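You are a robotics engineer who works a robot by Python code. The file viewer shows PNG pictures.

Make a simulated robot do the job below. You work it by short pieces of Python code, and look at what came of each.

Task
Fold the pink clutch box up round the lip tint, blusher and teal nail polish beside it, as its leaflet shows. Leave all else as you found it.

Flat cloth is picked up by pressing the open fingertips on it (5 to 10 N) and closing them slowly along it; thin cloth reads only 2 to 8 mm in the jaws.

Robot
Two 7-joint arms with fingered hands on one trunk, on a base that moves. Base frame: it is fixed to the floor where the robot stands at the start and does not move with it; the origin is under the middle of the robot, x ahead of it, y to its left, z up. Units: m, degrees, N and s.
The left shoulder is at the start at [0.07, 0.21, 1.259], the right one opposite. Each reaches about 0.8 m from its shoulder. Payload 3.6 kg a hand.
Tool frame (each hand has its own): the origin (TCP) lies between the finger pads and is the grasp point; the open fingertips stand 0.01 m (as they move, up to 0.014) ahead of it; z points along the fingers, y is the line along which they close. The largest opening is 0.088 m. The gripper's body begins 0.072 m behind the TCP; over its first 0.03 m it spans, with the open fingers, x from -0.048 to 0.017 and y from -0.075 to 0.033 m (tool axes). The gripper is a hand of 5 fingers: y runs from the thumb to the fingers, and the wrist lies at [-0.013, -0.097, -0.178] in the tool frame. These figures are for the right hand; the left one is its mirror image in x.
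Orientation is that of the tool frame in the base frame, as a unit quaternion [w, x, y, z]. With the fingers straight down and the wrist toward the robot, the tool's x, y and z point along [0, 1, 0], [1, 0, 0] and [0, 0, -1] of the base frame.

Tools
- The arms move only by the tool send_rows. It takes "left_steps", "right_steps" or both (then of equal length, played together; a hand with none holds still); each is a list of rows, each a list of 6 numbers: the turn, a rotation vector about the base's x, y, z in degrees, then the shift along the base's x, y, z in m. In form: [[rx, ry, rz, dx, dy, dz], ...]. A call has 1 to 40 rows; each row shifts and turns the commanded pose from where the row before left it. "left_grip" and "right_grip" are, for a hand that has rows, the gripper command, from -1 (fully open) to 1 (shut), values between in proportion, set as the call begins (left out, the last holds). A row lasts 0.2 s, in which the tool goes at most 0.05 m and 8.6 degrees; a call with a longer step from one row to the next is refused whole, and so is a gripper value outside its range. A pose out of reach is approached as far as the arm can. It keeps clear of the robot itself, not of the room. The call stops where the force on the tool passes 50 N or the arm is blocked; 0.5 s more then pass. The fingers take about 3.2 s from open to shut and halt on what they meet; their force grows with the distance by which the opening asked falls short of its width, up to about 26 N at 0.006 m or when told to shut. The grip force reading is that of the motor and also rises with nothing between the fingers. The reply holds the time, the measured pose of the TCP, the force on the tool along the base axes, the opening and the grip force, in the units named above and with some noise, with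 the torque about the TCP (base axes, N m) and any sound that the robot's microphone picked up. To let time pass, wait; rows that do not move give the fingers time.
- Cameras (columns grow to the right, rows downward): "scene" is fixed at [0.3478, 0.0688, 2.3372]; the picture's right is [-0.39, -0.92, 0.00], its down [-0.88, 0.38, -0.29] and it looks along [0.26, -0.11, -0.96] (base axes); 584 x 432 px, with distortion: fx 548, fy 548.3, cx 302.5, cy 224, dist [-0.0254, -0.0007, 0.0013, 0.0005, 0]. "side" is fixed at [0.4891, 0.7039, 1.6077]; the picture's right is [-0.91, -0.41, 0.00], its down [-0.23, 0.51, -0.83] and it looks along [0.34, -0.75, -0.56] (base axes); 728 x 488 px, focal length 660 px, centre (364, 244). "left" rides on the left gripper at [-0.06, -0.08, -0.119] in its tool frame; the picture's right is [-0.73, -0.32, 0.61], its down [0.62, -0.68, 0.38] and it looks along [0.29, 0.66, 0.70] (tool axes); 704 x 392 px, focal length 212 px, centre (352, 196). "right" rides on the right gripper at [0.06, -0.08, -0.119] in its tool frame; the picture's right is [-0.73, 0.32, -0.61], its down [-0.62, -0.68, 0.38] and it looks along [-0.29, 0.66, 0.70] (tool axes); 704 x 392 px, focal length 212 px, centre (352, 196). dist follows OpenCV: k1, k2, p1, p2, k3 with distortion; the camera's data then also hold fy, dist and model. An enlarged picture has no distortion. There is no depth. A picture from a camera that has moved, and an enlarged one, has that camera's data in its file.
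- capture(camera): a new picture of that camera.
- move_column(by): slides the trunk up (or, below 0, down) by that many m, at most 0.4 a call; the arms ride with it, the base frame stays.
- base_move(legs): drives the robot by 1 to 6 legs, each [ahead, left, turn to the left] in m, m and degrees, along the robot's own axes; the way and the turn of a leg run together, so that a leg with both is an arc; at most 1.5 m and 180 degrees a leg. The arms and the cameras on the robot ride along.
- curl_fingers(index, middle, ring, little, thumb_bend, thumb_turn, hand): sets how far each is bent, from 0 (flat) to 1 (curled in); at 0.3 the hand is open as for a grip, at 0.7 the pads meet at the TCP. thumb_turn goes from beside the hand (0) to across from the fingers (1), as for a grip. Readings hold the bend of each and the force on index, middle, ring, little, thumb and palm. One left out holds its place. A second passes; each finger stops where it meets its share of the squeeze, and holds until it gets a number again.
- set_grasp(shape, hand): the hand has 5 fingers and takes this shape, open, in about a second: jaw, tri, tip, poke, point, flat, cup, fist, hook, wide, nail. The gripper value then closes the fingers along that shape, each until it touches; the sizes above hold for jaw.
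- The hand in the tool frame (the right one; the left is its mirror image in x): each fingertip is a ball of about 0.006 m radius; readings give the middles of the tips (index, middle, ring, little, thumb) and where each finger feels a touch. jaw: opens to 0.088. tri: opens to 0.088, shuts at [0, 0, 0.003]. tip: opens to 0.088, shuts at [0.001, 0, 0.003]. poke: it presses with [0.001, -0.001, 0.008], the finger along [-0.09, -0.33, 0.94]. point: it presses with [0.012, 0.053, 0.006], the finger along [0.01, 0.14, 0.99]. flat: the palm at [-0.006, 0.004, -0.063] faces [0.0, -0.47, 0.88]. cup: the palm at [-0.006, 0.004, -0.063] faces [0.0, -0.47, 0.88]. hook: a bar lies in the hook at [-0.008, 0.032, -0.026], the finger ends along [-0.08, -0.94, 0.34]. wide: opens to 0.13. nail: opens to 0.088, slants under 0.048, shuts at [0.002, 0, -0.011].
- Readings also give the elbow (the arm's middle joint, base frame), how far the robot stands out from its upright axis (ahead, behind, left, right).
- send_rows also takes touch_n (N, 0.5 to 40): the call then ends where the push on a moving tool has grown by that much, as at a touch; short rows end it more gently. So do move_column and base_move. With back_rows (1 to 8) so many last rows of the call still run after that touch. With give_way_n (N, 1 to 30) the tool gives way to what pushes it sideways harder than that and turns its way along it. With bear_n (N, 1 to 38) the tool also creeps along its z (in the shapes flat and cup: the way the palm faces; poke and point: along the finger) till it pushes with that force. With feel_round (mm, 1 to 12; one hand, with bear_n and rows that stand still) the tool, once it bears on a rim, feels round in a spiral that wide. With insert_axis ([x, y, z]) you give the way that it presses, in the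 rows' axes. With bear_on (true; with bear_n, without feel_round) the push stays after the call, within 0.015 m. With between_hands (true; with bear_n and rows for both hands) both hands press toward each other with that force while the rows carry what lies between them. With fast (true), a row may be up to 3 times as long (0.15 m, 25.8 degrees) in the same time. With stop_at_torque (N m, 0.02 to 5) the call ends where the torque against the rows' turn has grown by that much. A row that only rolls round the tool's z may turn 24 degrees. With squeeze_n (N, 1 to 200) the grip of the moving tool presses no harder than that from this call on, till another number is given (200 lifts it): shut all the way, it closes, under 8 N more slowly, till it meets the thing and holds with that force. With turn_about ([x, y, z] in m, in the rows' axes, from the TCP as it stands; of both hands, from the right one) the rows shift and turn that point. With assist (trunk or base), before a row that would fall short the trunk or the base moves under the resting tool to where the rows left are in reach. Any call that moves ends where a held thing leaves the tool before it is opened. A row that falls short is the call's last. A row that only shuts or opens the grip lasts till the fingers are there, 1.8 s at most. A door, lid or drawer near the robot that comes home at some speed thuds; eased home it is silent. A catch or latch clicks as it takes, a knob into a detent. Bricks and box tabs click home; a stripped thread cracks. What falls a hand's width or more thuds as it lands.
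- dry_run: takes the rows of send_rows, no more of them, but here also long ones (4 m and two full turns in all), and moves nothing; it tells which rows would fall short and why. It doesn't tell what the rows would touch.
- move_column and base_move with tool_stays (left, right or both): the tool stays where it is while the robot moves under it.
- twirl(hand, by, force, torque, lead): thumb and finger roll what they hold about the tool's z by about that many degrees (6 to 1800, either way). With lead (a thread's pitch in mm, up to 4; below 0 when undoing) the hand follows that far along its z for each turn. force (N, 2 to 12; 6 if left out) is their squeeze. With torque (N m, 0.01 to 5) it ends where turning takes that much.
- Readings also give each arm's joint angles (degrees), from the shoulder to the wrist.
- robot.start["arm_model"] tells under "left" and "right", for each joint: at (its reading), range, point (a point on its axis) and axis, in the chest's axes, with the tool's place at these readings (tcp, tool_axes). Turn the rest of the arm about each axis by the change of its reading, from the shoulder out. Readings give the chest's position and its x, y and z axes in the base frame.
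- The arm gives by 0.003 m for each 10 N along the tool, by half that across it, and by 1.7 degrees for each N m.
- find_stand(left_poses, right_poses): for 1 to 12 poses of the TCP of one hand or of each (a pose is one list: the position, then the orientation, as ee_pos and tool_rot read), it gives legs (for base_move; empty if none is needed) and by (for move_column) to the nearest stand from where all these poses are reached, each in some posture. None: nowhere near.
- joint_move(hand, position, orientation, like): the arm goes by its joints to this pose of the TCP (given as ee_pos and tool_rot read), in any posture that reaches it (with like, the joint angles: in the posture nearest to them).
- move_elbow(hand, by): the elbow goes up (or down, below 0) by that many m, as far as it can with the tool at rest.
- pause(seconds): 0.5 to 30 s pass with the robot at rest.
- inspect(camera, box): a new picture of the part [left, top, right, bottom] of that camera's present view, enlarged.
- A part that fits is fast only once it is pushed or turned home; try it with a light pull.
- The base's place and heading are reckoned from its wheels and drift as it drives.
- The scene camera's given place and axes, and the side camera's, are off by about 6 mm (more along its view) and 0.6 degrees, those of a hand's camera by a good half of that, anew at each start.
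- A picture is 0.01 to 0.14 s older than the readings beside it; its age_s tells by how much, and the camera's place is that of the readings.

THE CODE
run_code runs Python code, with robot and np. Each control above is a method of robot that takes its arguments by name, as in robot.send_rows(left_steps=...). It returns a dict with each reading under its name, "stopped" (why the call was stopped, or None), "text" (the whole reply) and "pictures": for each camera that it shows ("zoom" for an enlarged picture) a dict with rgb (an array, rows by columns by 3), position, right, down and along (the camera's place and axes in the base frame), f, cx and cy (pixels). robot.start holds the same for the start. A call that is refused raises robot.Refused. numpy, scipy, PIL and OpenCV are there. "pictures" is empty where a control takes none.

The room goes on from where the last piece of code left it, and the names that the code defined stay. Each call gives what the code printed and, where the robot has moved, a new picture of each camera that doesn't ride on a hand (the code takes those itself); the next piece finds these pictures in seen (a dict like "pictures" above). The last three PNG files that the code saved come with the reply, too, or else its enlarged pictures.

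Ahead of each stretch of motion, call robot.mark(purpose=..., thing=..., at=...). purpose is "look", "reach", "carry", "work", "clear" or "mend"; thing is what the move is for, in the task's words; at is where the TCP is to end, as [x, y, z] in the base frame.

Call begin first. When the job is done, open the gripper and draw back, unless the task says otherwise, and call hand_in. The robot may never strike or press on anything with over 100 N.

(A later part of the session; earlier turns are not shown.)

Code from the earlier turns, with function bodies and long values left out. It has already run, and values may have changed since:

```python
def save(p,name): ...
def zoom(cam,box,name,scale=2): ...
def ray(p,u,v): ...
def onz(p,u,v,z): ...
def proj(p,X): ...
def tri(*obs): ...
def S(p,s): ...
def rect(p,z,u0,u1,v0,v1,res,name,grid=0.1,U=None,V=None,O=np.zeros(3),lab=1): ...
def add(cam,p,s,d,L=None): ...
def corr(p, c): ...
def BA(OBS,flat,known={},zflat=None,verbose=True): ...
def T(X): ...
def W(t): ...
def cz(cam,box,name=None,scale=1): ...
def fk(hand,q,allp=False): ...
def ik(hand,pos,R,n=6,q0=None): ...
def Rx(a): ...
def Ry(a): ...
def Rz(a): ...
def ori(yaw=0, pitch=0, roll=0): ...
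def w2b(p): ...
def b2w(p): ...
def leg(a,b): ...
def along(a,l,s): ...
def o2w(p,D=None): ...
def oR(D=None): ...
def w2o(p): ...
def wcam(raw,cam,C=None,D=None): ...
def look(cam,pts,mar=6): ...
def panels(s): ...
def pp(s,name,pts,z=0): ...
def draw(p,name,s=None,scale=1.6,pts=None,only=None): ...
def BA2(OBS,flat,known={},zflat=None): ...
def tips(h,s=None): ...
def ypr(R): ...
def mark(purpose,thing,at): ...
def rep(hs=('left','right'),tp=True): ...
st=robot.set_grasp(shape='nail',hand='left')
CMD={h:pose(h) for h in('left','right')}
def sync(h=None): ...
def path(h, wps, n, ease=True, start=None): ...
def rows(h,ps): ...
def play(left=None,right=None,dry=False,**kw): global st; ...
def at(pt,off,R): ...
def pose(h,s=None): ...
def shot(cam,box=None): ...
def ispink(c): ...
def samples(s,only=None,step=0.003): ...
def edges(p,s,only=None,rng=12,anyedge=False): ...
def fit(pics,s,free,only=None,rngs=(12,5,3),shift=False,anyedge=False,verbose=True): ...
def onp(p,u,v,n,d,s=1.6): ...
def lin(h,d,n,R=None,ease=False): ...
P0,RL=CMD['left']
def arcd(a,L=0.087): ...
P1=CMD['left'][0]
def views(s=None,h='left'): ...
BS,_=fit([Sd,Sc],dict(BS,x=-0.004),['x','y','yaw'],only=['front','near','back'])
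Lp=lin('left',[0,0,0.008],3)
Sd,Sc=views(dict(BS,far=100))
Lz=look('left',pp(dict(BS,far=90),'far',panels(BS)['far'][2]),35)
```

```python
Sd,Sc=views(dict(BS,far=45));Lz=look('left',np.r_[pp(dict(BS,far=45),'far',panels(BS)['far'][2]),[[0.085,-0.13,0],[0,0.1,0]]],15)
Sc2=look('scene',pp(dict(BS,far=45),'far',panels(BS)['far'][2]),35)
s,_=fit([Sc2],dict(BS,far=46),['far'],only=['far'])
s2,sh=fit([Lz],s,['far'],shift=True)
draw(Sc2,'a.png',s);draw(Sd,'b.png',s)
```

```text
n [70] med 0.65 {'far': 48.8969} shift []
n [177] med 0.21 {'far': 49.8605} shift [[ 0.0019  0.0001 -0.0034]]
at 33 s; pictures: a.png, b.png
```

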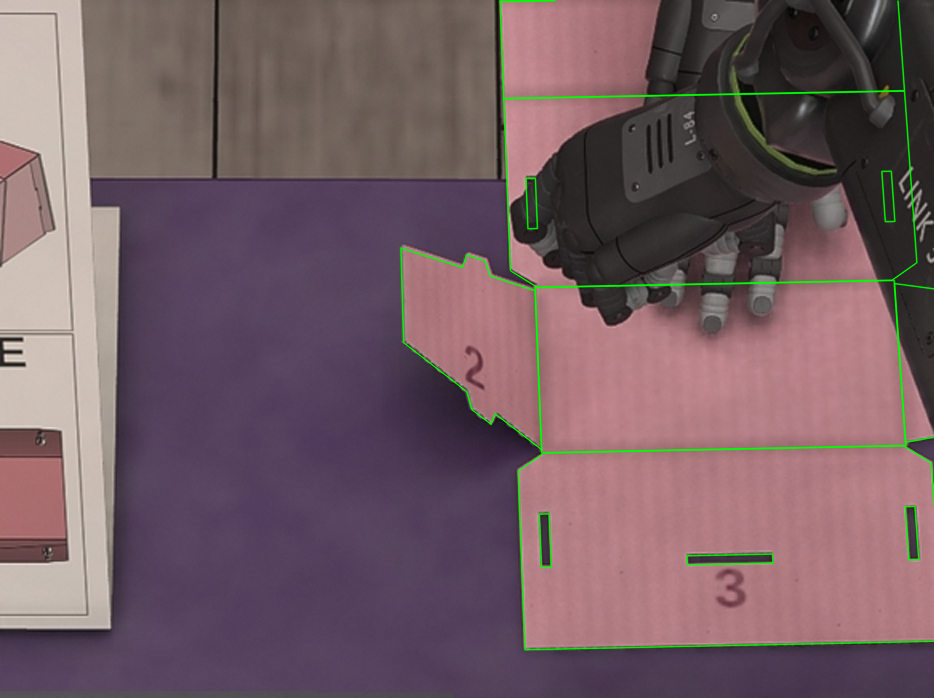

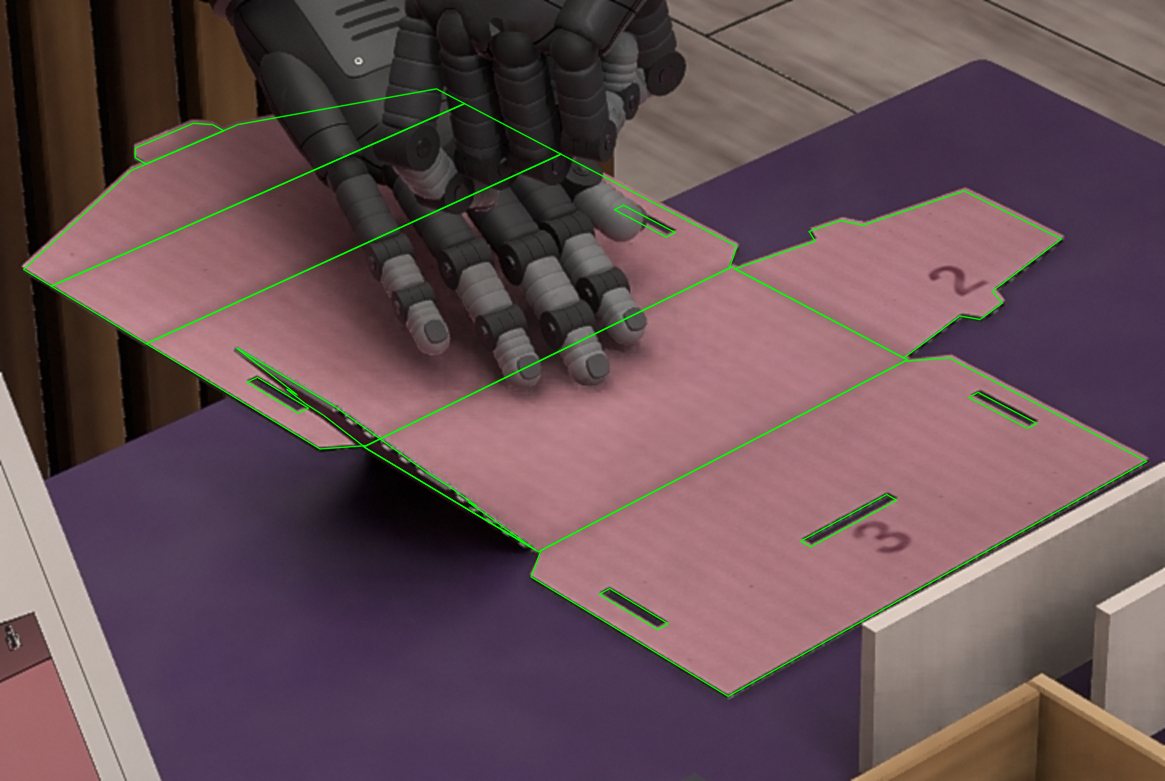

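```python
BS['far']=49.3
LI=np.array(st['left_fingertips'][0]);LT=np.array(st['left_fingertips'][4])
def onpanel(n,a,r,off=-0.0072,x=0,s=None):
    return pp(dict(BS if s is None else s,**{n:a}),n,[(x,r)],off)[0]
wps=[at(onpanel('far',a,r),LI,RL) for a,r in [(75,0.104),(55,0.103),(45,0.096),(44,0.078)]]
Lp=path('left',wps,9)+[at(onpanel('far',a,0.077),LI,RL) for a in list(np.linspace(50,138,14))+[141.5,143,143]]
mark('work','pink clutch box',Lp[-1][0])
play(left=Lp);rep()
Sd,Sc=views(dict(BS,far=143));draw(Sd,'b.png',dict(BS,far=143))
Lz=look('left',np.r_[pp(dict(BS,far=143),'far',panels(BS)['far'][2]),[[0.085,-0.13,0],[0,0.1,0]]],15);draw(Lz,'a.png',dict(BS,far=143))
```

```text
t 38.3 stopped: None []
["left joints allow a turn about the tool's z of: [60.0, -70.0]"]
left [-0.0127  0.0002  0.0475] [ 0.2 -7.9  0.3] F [-0.5  0.2  0.3] w 0.0354 g 0.2 ff [0.3, 0.1, 0.0, 0.1, 0.1, 0.1] q [  80.   12. -108.   95.   47.  -72.   97.] []
  tips [[12.3, -1.2, 54.1], [-10.7, 7.3, 88.5], [-12.1, 20.7, 93.3], [-12.0, 31.0, 101.5], [-35.3, -1.5, 61.3]]
right [-0.0175 -0.1035 -0.0267] [82.5 10.1 -0.1] F [-1.7 -0.1  7.8] w 0.0 g 0.1 ff [0.0, 7.6, 0.1, 0.0, 0.0, 0.0] q [ 26.  36. -39.  83.  87. -63. -69.] [('right_touch', [None, [-0.0092, 0.0878, -0.0127], None, None, None])]
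  tips [[-17.4, -26.4, 9.2], [2.1, -21.4, 6.4], [19.3, -30.4, 7.1], [36.6, -51.8, 15.8], [-46.3, -60.1, 19.6]]
at 38 s; pictures: scene, side, b.png, a.png
```

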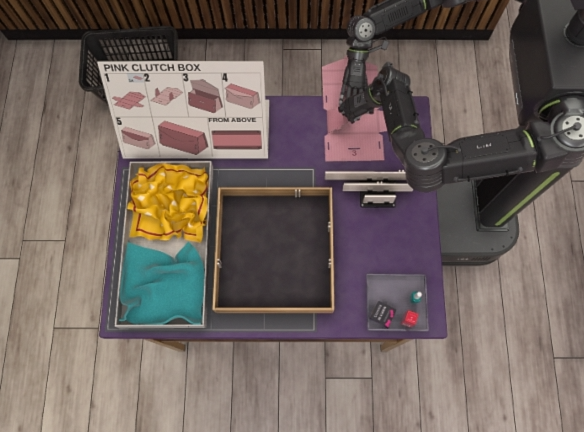

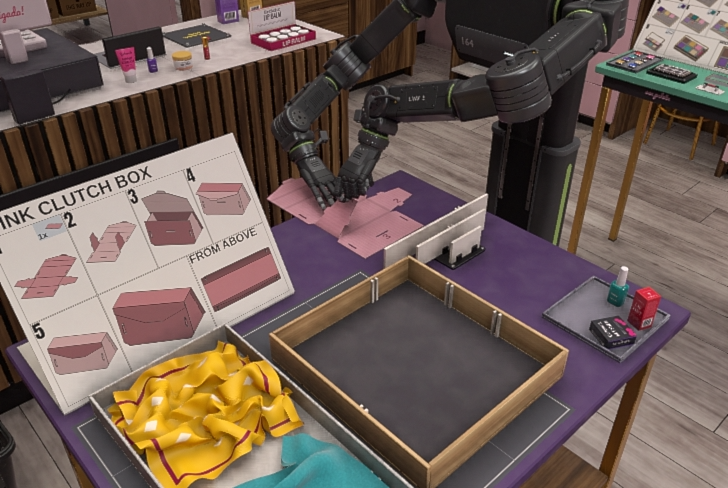

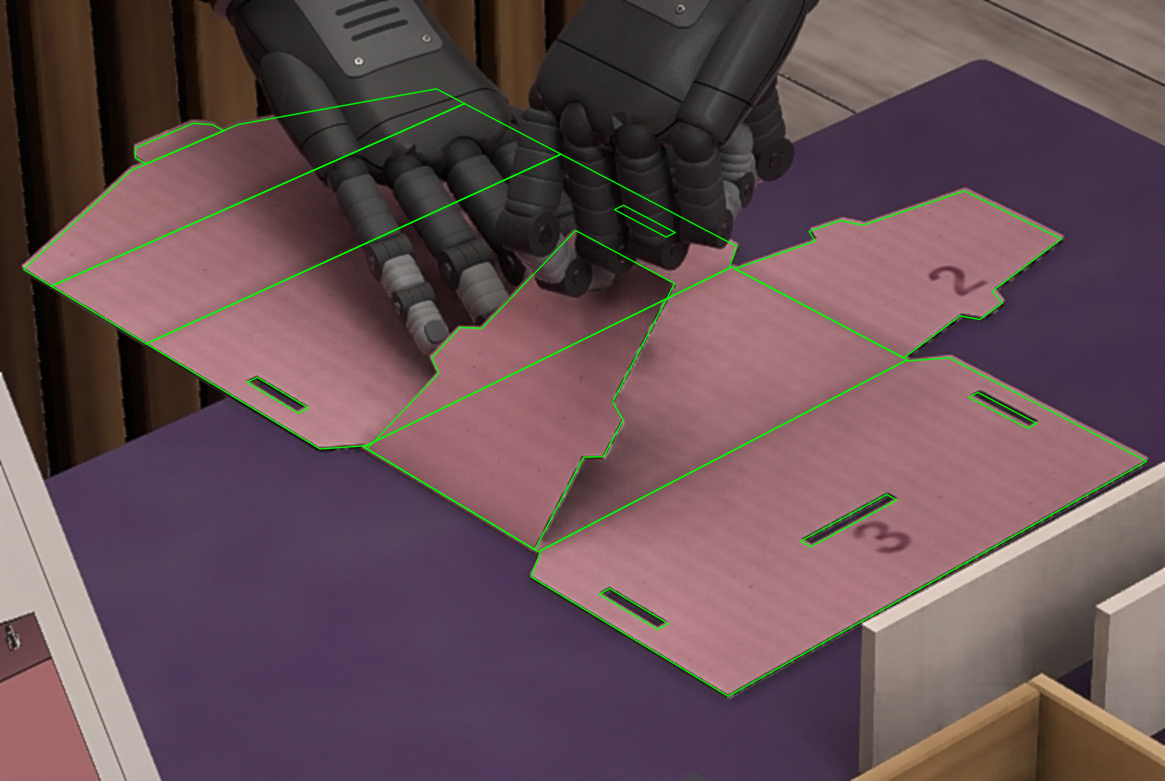

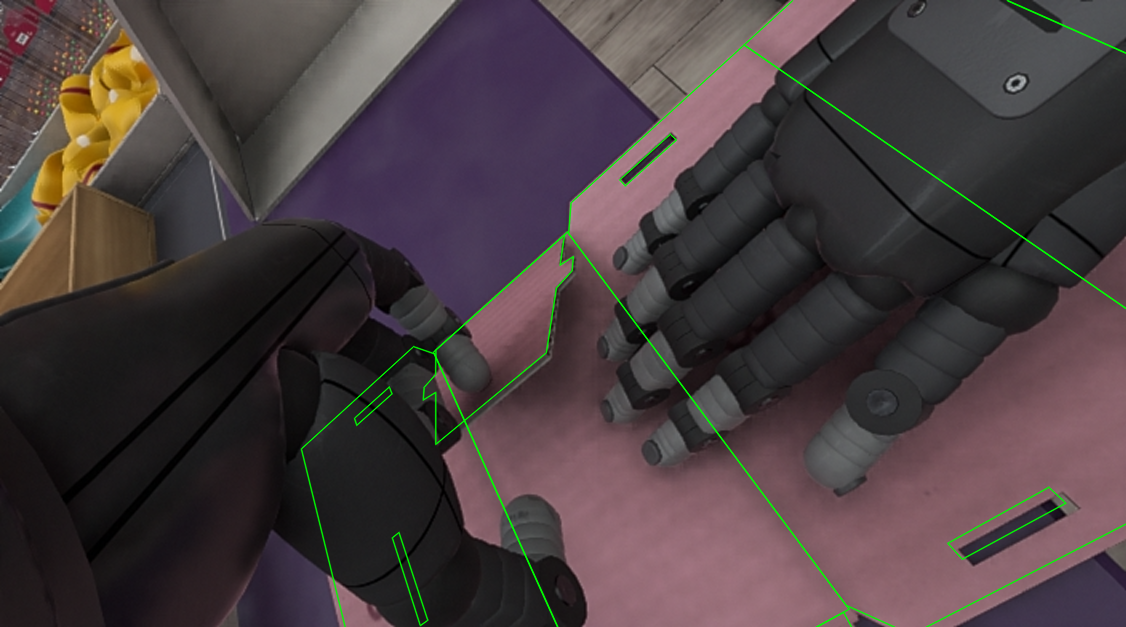

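```python
Lp=[at(onpanel('far',a,0.077),LI,RL) for a in np.linspace(139,81,9)]
mark('work','pink clutch box',Lp[-1][0])
play(left=Lp);rep(['left'])
def meas(n,a,show=True):
    s=dict(BS,**{n:a});X=pp(s,n,panels(BS)[n][2])
    Sd=look('side',X,12);Sc=look('scene',X,20);Lz=look('left',X,25)
    if show: draw(Sd,'a.png',s,only=[n]);draw(Sc,'b.png',s,only=[n]);draw(Lz,'c.png',s,only=[n])
    return Sd,Sc,Lz
V=meas('far',81)
```

```text
t 40.6 stopped: None []
["left joints allow a turn about the tool's z of: [100.0, -60.0]"]
left [0.065  0.0001 0.0689] [ 0.2 -8.   0.2] F [ 0.5 -0.2  1.1] w 0.035 g 0.0 ff [0.0, 0.4, 0.0, 0.1, 0.0, 0.1] q [  82.    9. -105.   79.   55.  -67.   83.] []
  tips [[89.9, -1.3, 75.4], [67.1, 7.2, 109.9], [65.7, 20.6, 114.7], [65.8, 30.8, 122.9], [42.4, -1.7, 82.7]]
at 41 s; pictures: scene, side, a.png, b.png, c.png
```

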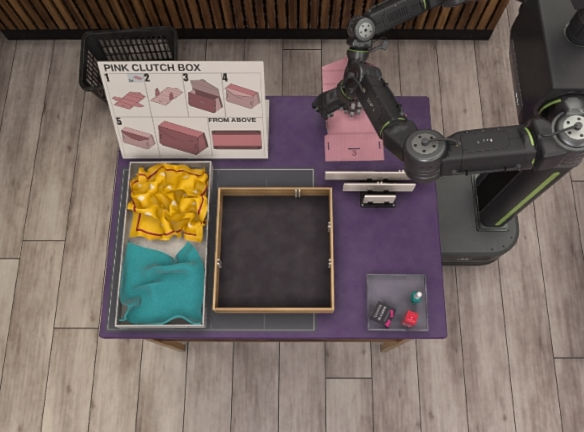

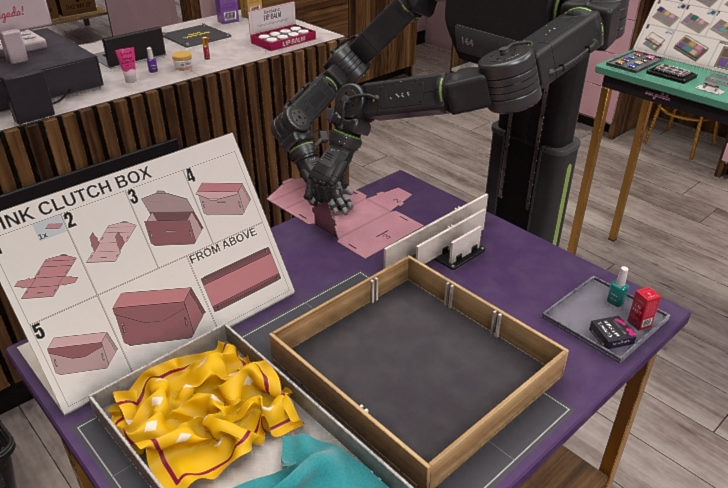

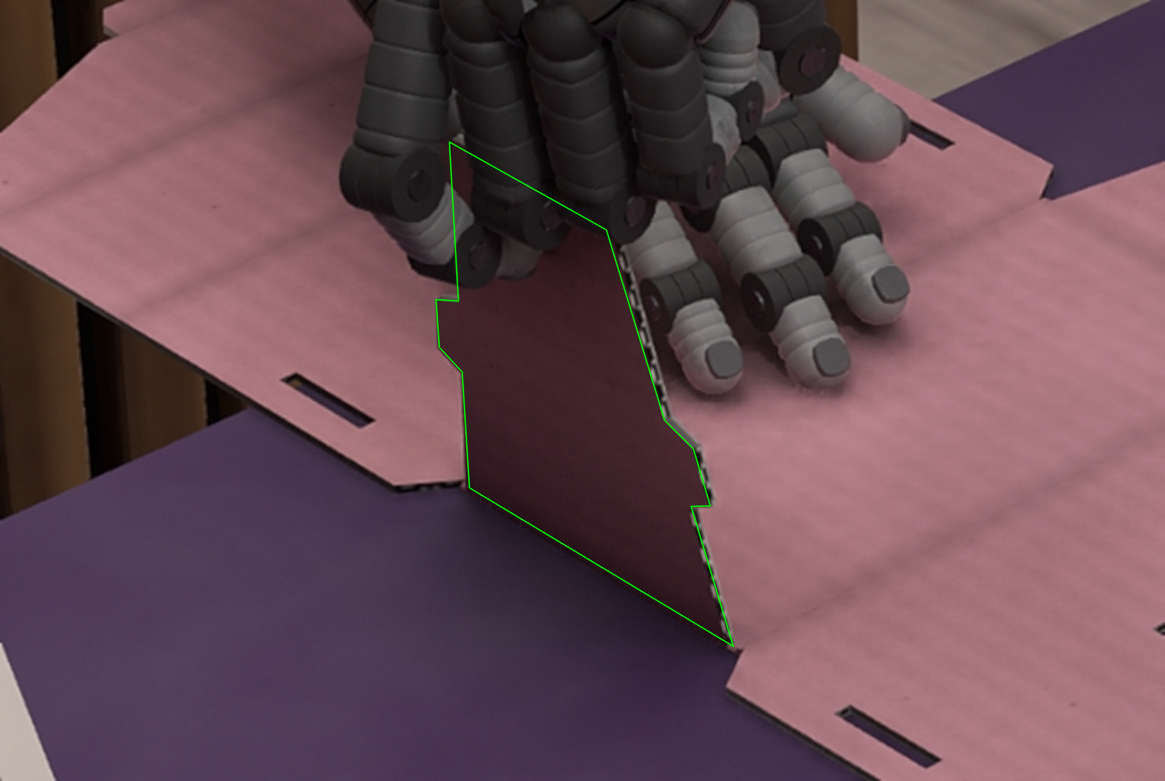

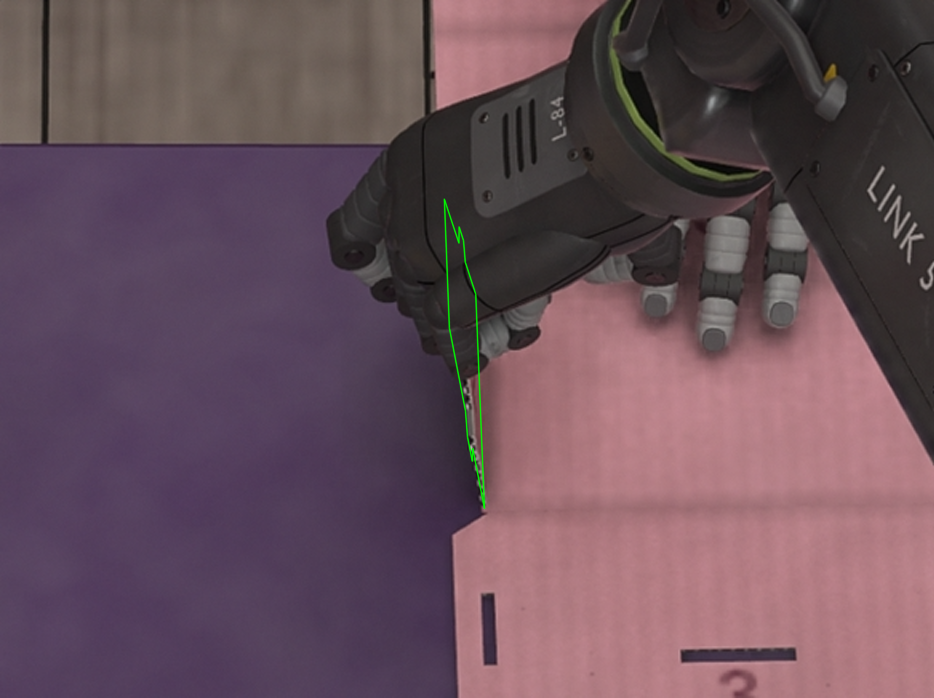

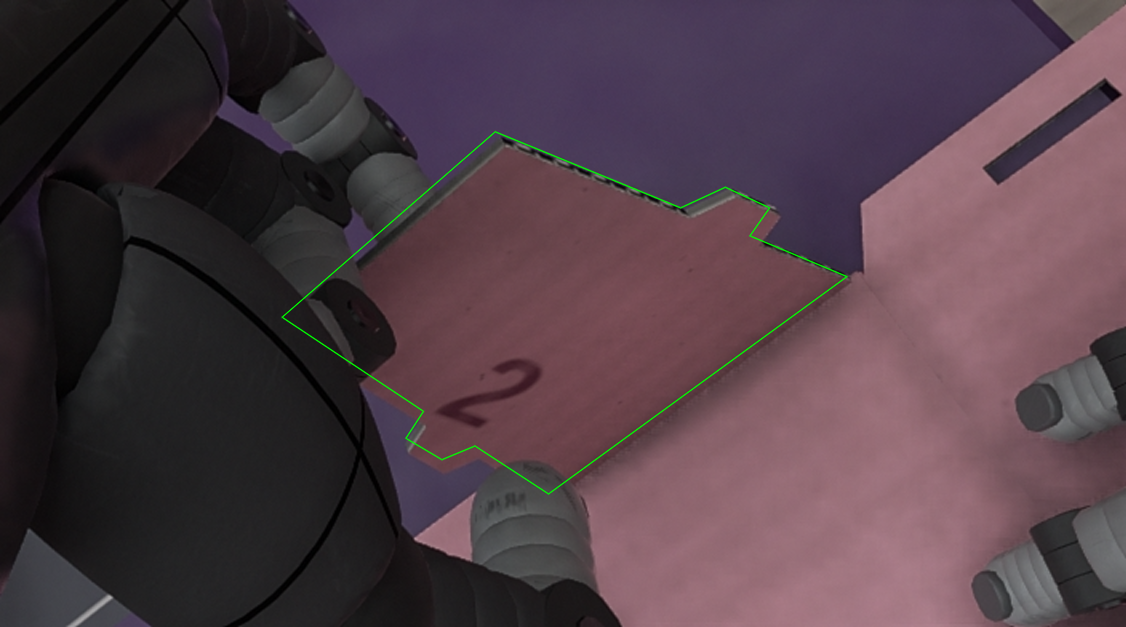

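```python
Lp=[at(onpanel('far',a,r),LI,RL) for a,r in [(77,0.079),(71,0.081),(65,0.082),(61,0.082)]]
mark('work','pink clutch box',Lp[-1][0])
play(left=Lp);rep(['left'])
V=meas('far',70)
```

```text
t 41.9 stopped: None []
["left joints allow a turn about the tool's z of: [90.0, -50.0]"]
left [0.0912 0.0002 0.0621] [ 0.1 -8.   0.3] F [ 0.4 -1.   2.3] w 0.035 g 0.0 ff [0.1, 1.8, 0.0, 0.1, 0.0, 0.0] q [  80.    6. -104.   70.   56.  -63.   77.] [('left_touch', [None, [0.0089, 0.0104, -0.0203], None, None, None])]
  tips [[116.1, -1.1, 68.6], [93.3, 7.3, 103.1], [91.9, 20.7, 107.9], [92.0, 30.9, 116.1], [68.6, -1.5, 75.9]]
at 42 s; pictures: scene, side, a.png, b.png, c.png
```

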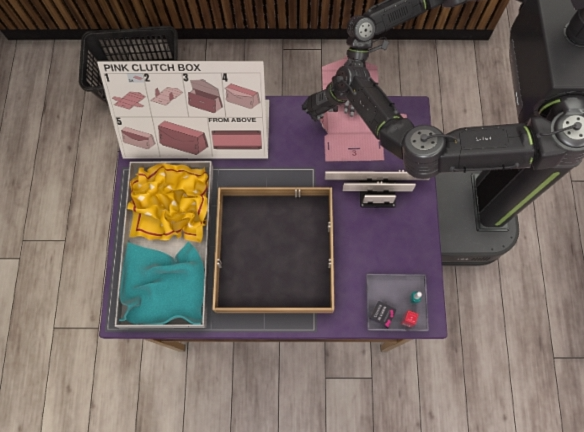

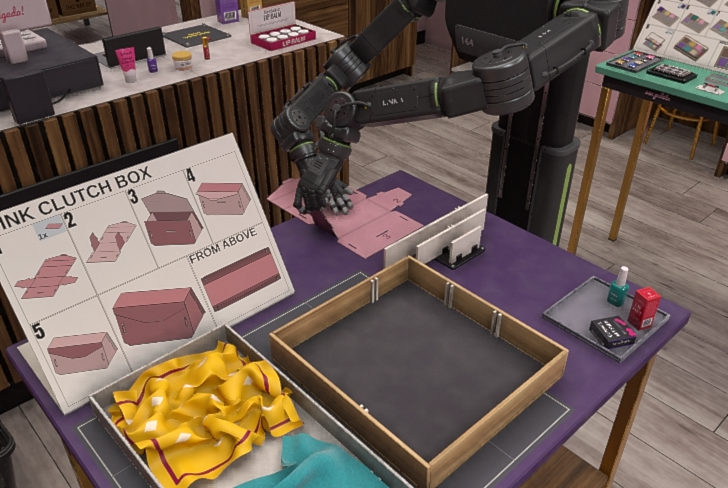

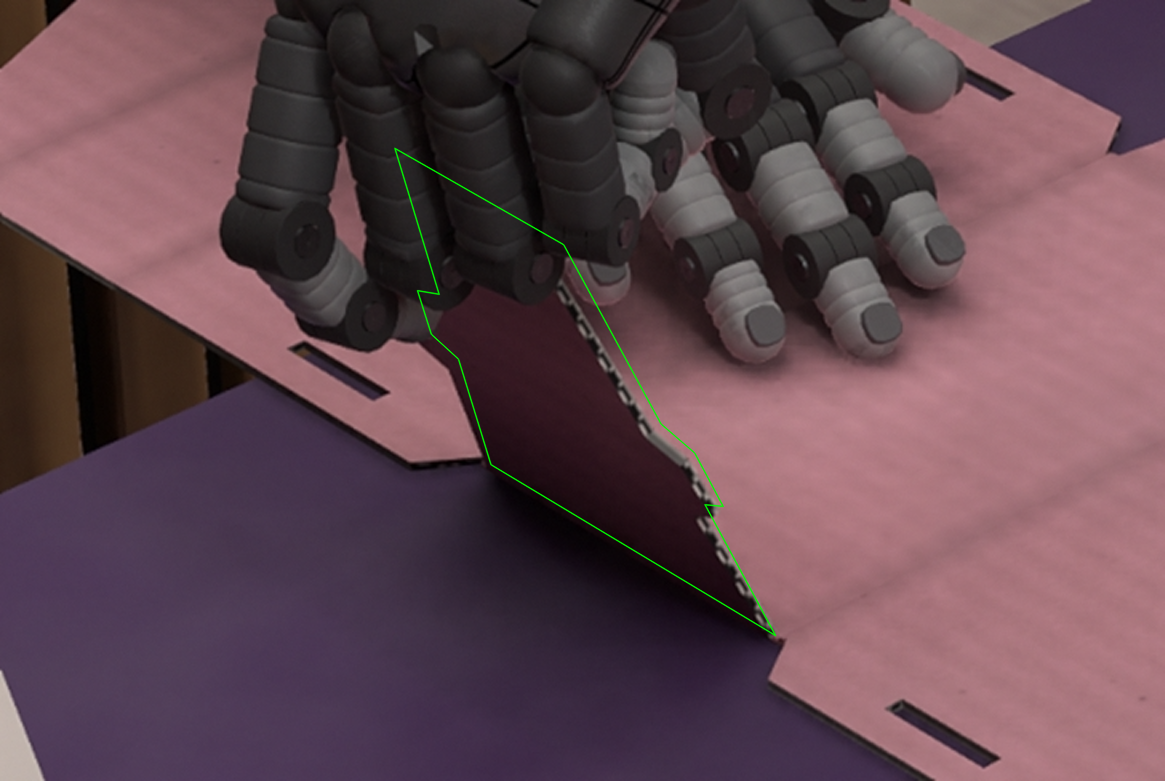

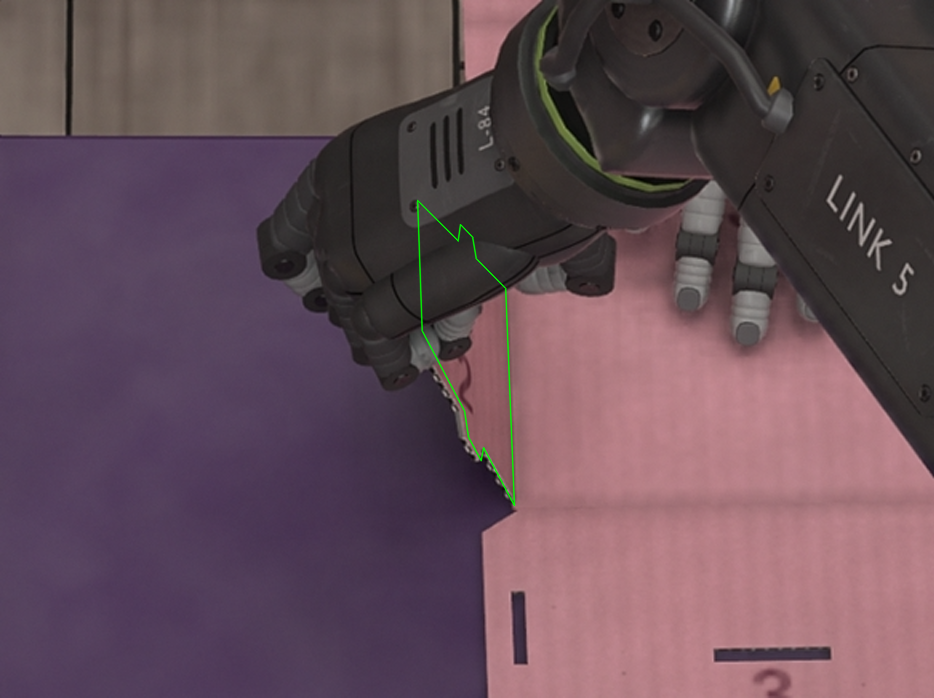

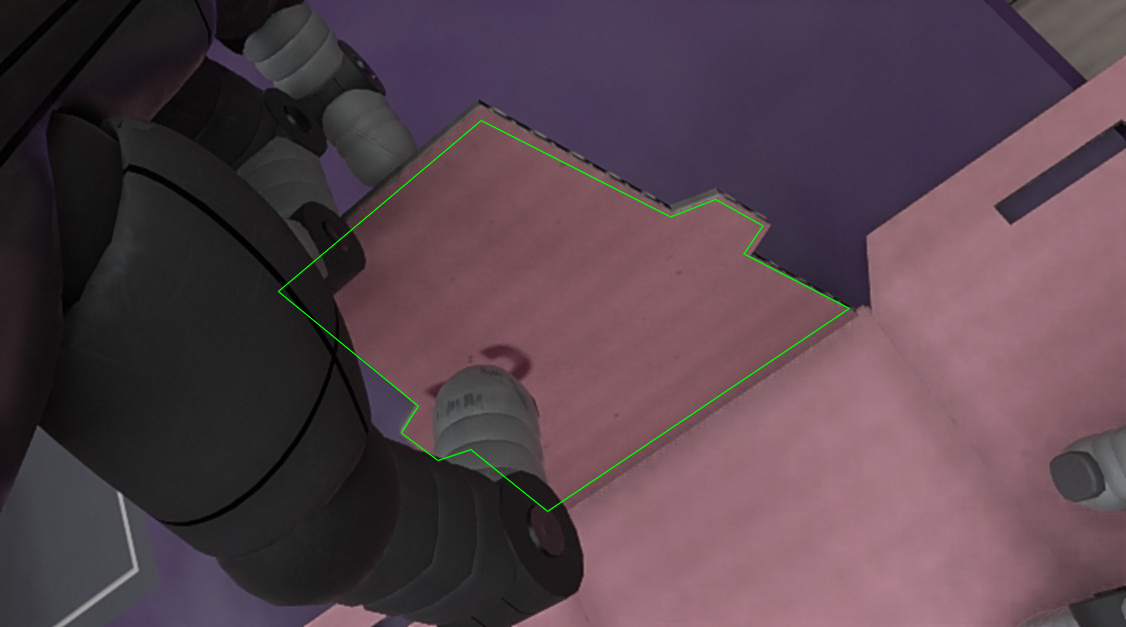

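```python
mark('work','pink clutch box',CMD['left'][0]+[0.001,0,0.004])
play(left=lin('left',[0.001,0,0.004],2));rep(['left'])
V=meas('far',70)
```

```text
t 42.7 stopped: None []
["left joints allow a turn about the tool's z of: [90.0, -50.0]"]
left [ 0.0931 -0.0001  0.0657] [ 0.2 -7.9  0.3] F [ 0.   0.5 -0.8] w 0.035 g 0.0 ff [0.0, 0.0, 0.0, 0.1, 0.1, 0.1] q [  81.    6. -104.   70.   56.  -64.   77.] []
  tips [[118.1, -1.4, 72.3], [95.1, 7.1, 106.7], [93.7, 20.4, 111.5], [93.8, 30.7, 119.7], [70.5, -1.8, 79.5]]
at 43 s; pictures: scene, side, a.png, b.png, c.png
```

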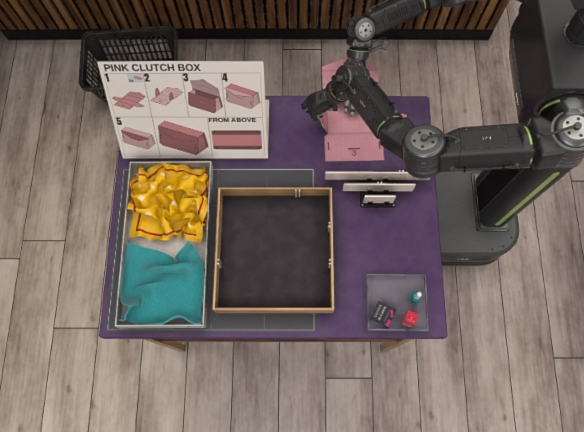

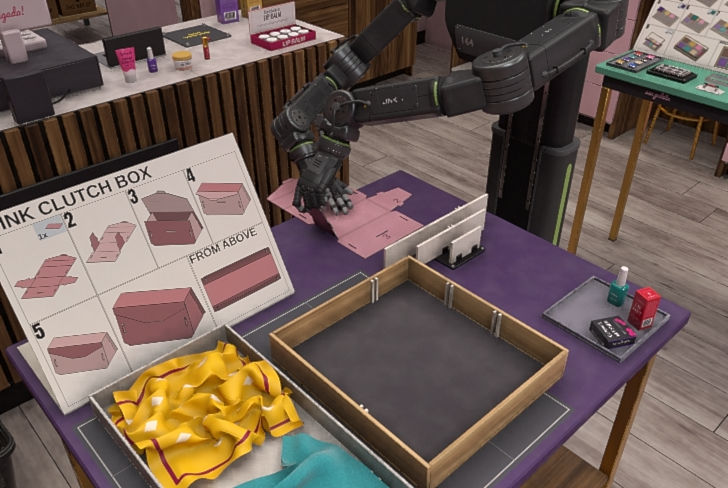

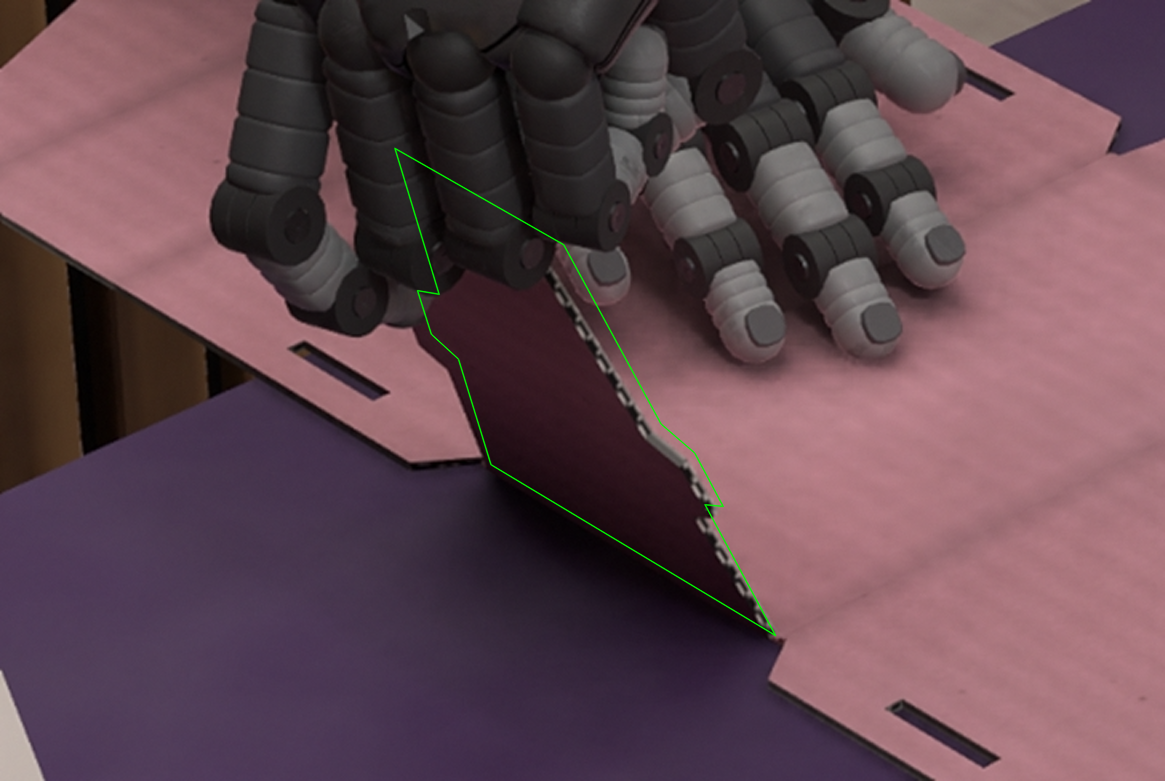

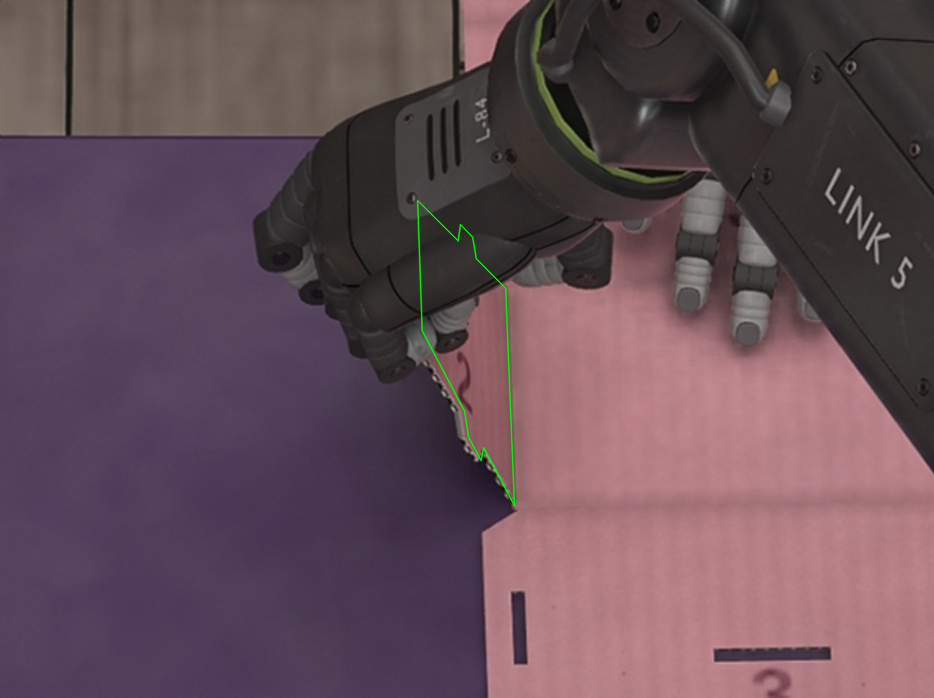

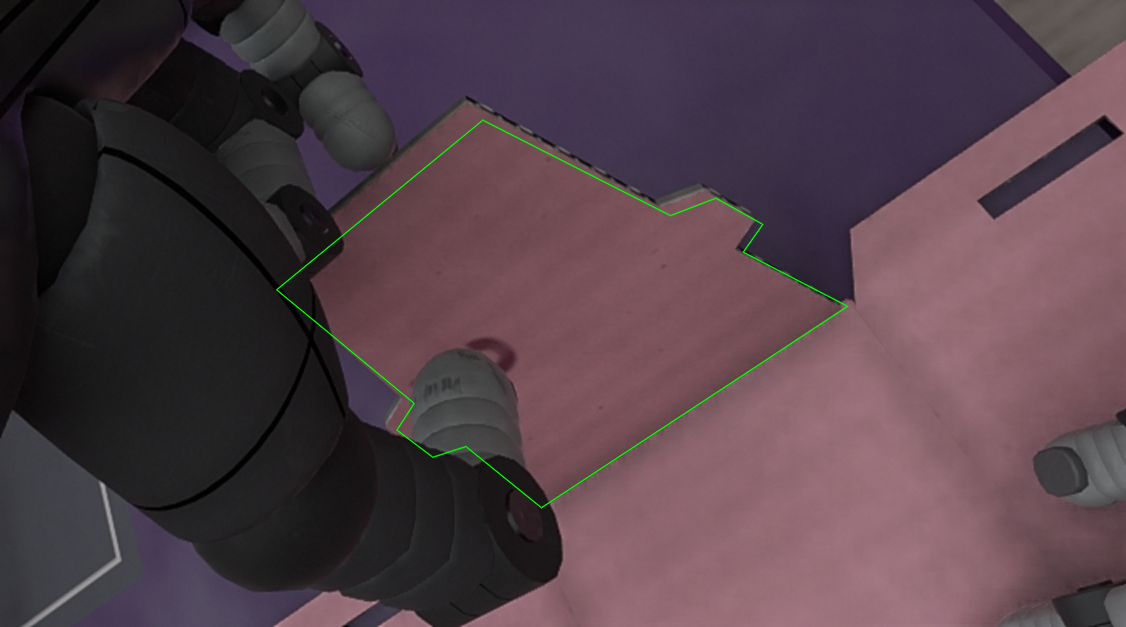

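```python
BS['far']=66.5
p,R_=CMD['right']
Rp=path('right',[(p+[0,0,0.009],R_),(p+[0,-0.016,0.009],R_),(p+[0,-0.016,0.0],R_)],6,False)
mark('work','pink clutch box',Rp[-1][0])
play(right=Rp);rep(['right'])
Lp=[at(onpanel('far',a,r,x=-0.003),LI,RL) for a,r in zip(np.linspace(66,166,14),np.r_[0.082,0.081,0.080,np.full(11,0.079)])]
mark('work','pink clutch box',at(onpanel('far',178,0.079),LI,RL)[0])
play(left=Lp);rep(['left'])
Lp=[at(onpanel('far',a,0.079,x=-0.003),LI,RL) for a in [169,172,174,176,177.5,179]]
play(left=Lp,touch_n=3);rep(['left'])
V=meas('far',178)
```

```text
t 44.5 stopped: None []
["right joints allow a turn about the tool's z of: [120.0, -120.0]"]
right [-0.015  -0.1195 -0.0267] [82.   9.9 -0.1] F [-0.8 -1.8  6.3] w 0.0 g 0.1 ff [0.1, 6.0, 0.3, 0.1, 0.0, 0.1] q [ 26.  37. -38.  82.  88. -64. -71.] [('right_touch', [None, [-0.0092, 0.0894, -0.0139], None, None, None])]
  tips [[-14.4, -42.3, 9.0], [6.2, -35.5, 5.7], [22.3, -46.6, 6.9], [39.5, -68.1, 15.7], [-43.5, -75.8, 19.4]]
t 48.0 stopped: None []
["left joints allow a turn about the tool's z of: [60.0, -70.0]"]
left [-0.0302  0.0041  0.02  ] [ 0.2 -7.9  0.3] F [ 0.3 -0.8  0.3] w 0.035 g 0.0 ff [0.2, 0.0, 0.0, 0.1, 0.0, 0.0] q [  77.   12. -110.   97.   43.  -72.  100.] []
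  tips [[-5.3, 2.7, 26.6], [-28.2, 11.2, 61.0], [-29.6, 24.6, 65.8], [-29.5, 34.9, 74.0], [-52.9, 2.4, 33.8]]
t 49.3 stopped: stopped in row 4 (left hand): the force on the tool changed by as much as was asked; the commanded pose now lies on the row's line, as far along as the tool got []
["left joints allow a turn about the tool's z of: [60.0, -70.0]", "stopped in row 4 (left hand): the force on the tool changed by as much as was asked; the commanded pose now lies on the row's line, as far along as the tool got"]
left [-0.0308  0.0028  0.0131] [ 0.2 -7.9  0.3] F [ 0.1 -0.1  1.8] w 0.0346 g 0.2 ff [1.2, 0.0, 0.1, 0.0, 0.0, 0.0] q [  77.   12. -111.   96.   42.  -72.  102.] [('left_touch', [[-0.0041, 0.0208, -0.0049], None, None, None, None])]
  tips [[-6.6, 1.6, 19.8], [-28.8, 9.9, 54.1], [-30.2, 23.3, 58.9], [-30.1, 33.6, 67.1], [-53.4, 1.1, 26.9]]
at 49 s; pictures: scene, side, a.png, b.png, c.png
```

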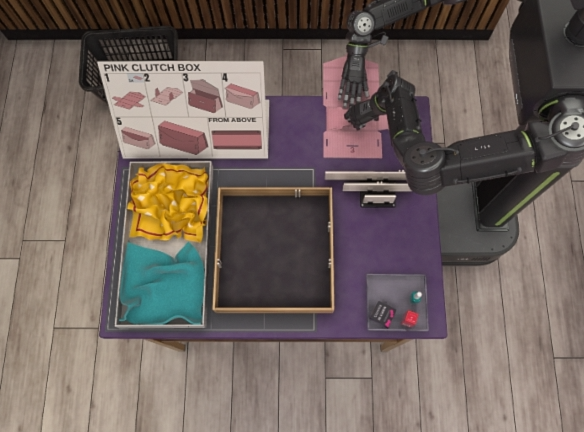

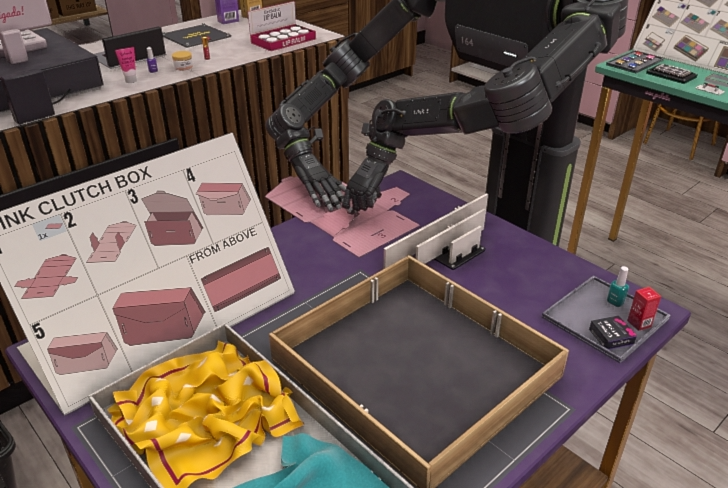

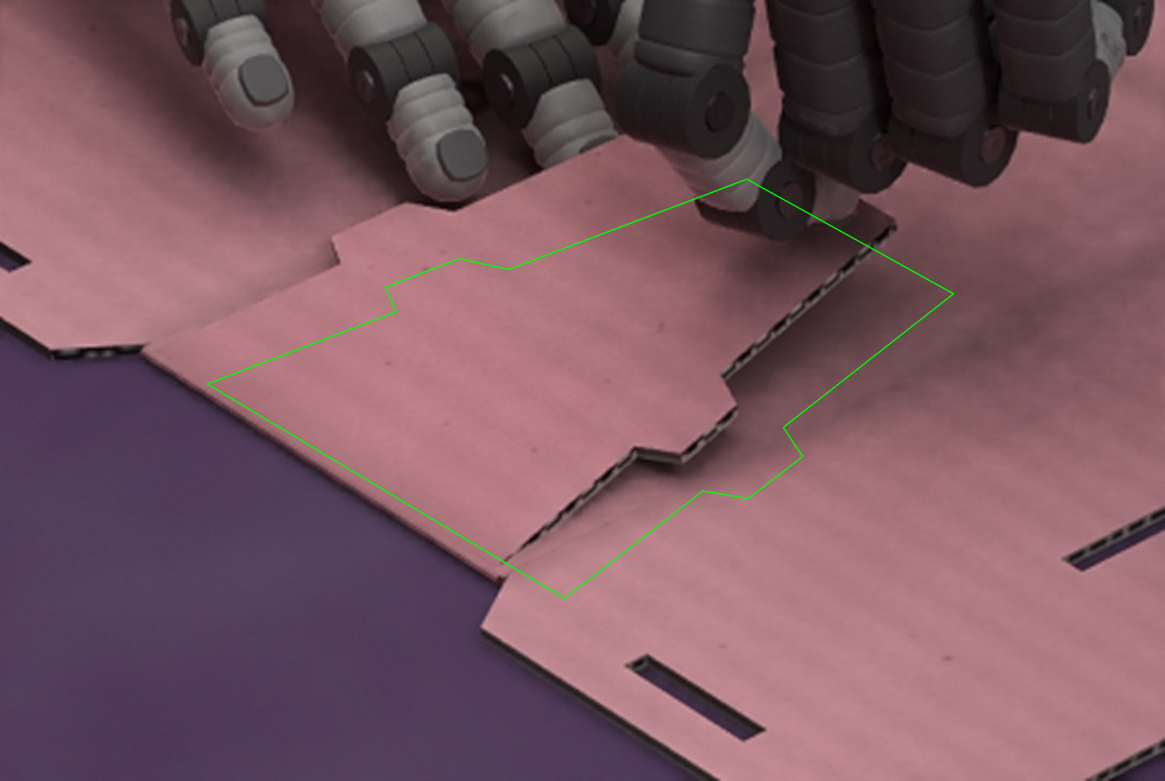

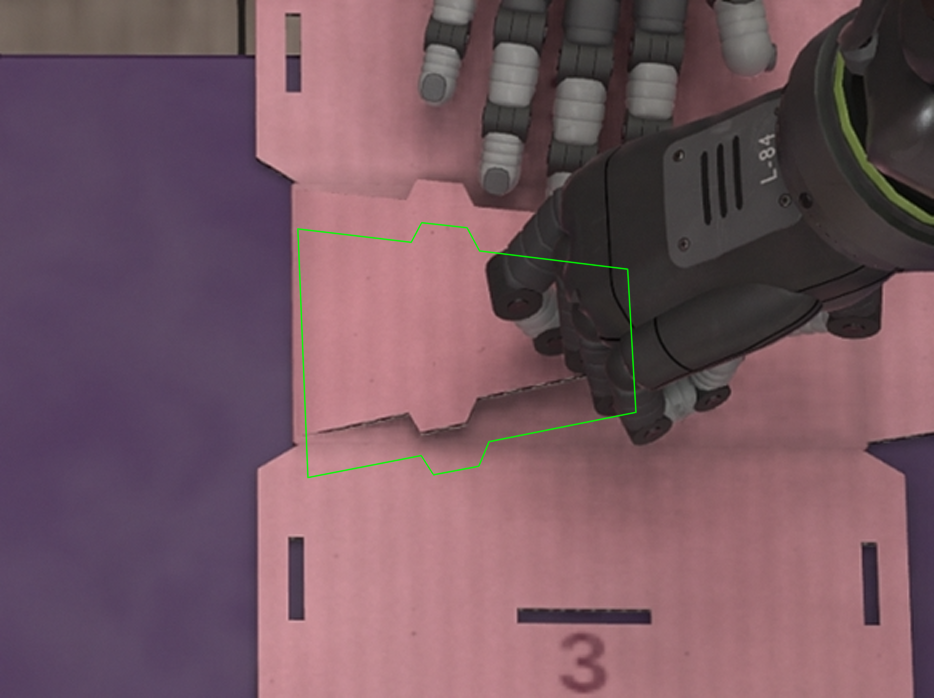

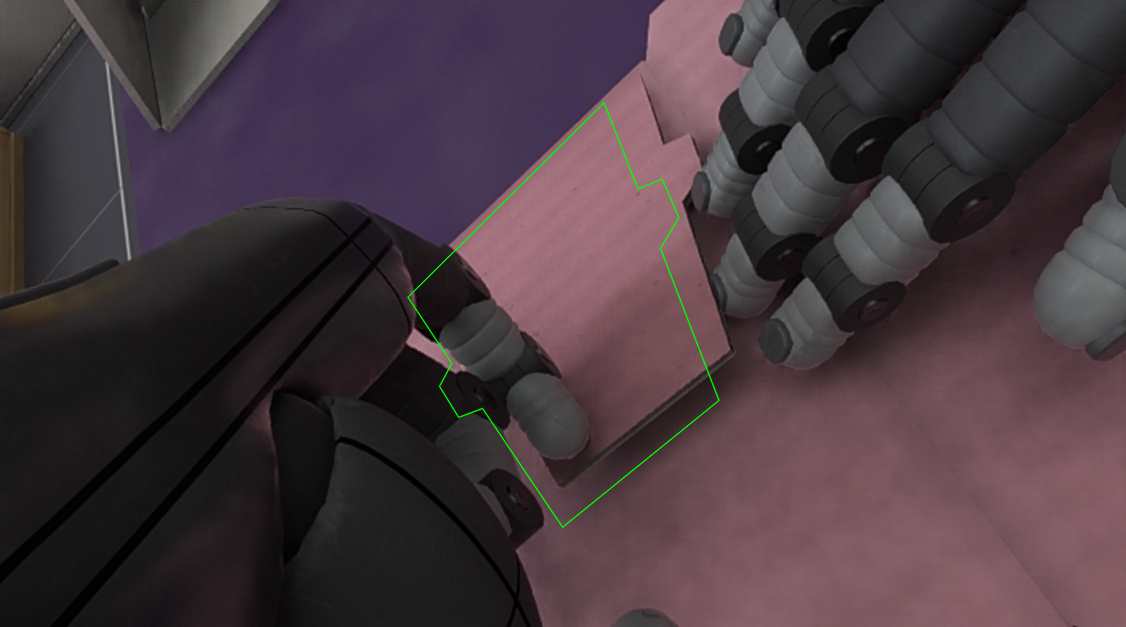

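```python
Sd,Sc=views(dict(BS,far=172))
BS,_=fit([Sd,Sc],dict(BS,x=0.0,y=-0.0125,yaw=-1,far=172),['x','y','yaw'],only=['front','near','back'])
draw(Sd,'d.png',BS)
Lp=[at(onpanel('far',a,r,x=x),LI,RL) for a,r,x in zip(np.linspace(166,76,11),np.linspace(0.081,0.082,11),np.linspace(-0.013,-0.012,11))]
mark('work','pink clutch box',Lp[-1][0])
play(left=Lp);rep()
V=meas('far',84)
```

```text
n [275, 231] med 0.3 {'x': -0.0009, 'y': -0.011, 'yaw': -1.3159} shift []
t 52.1 stopped: None []
["left joints allow a turn about the tool's z of: [100.0, -60.0]"]
left [ 0.0756 -0.0018  0.0714] [ 0.1 -8.   0.3] F [ 0.  -0.1  0. ] w 0.0347 g 0.0 ff [0.0, 0.1, 0.1, 0.1, 0.1, 0.0] q [  82.    8. -104.   76.   56.  -66.   80.] []
  tips [[101.2, -1.8, 78.2], [77.7, 5.3, 112.4], [76.3, 18.7, 117.2], [76.4, 28.9, 125.4], [53.0, -3.5, 85.2]]
right [-0.0159 -0.1202 -0.0257] [82.1 10.4  0.1] F [-0.1 -0.1  2.2] w 0.0 g 0.1 ff [0.0, 2.1, 0.0, 0.0, 0.0, 0.0] q [ 26.  37. -38.  82.  89. -64. -72.] [('right_touch', [None, [-0.0088, 0.0885, -0.0123], None, None, None])]
  tips [[-15.3, -43.3, 10.7], [4.5, -37.2, 5.6], [21.4, -47.5, 8.5], [38.6, -69.2, 17.0], [-44.4, -76.9, 20.8]]
at 52 s; pictures: scene, side, a.png, b.png, c.png
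```

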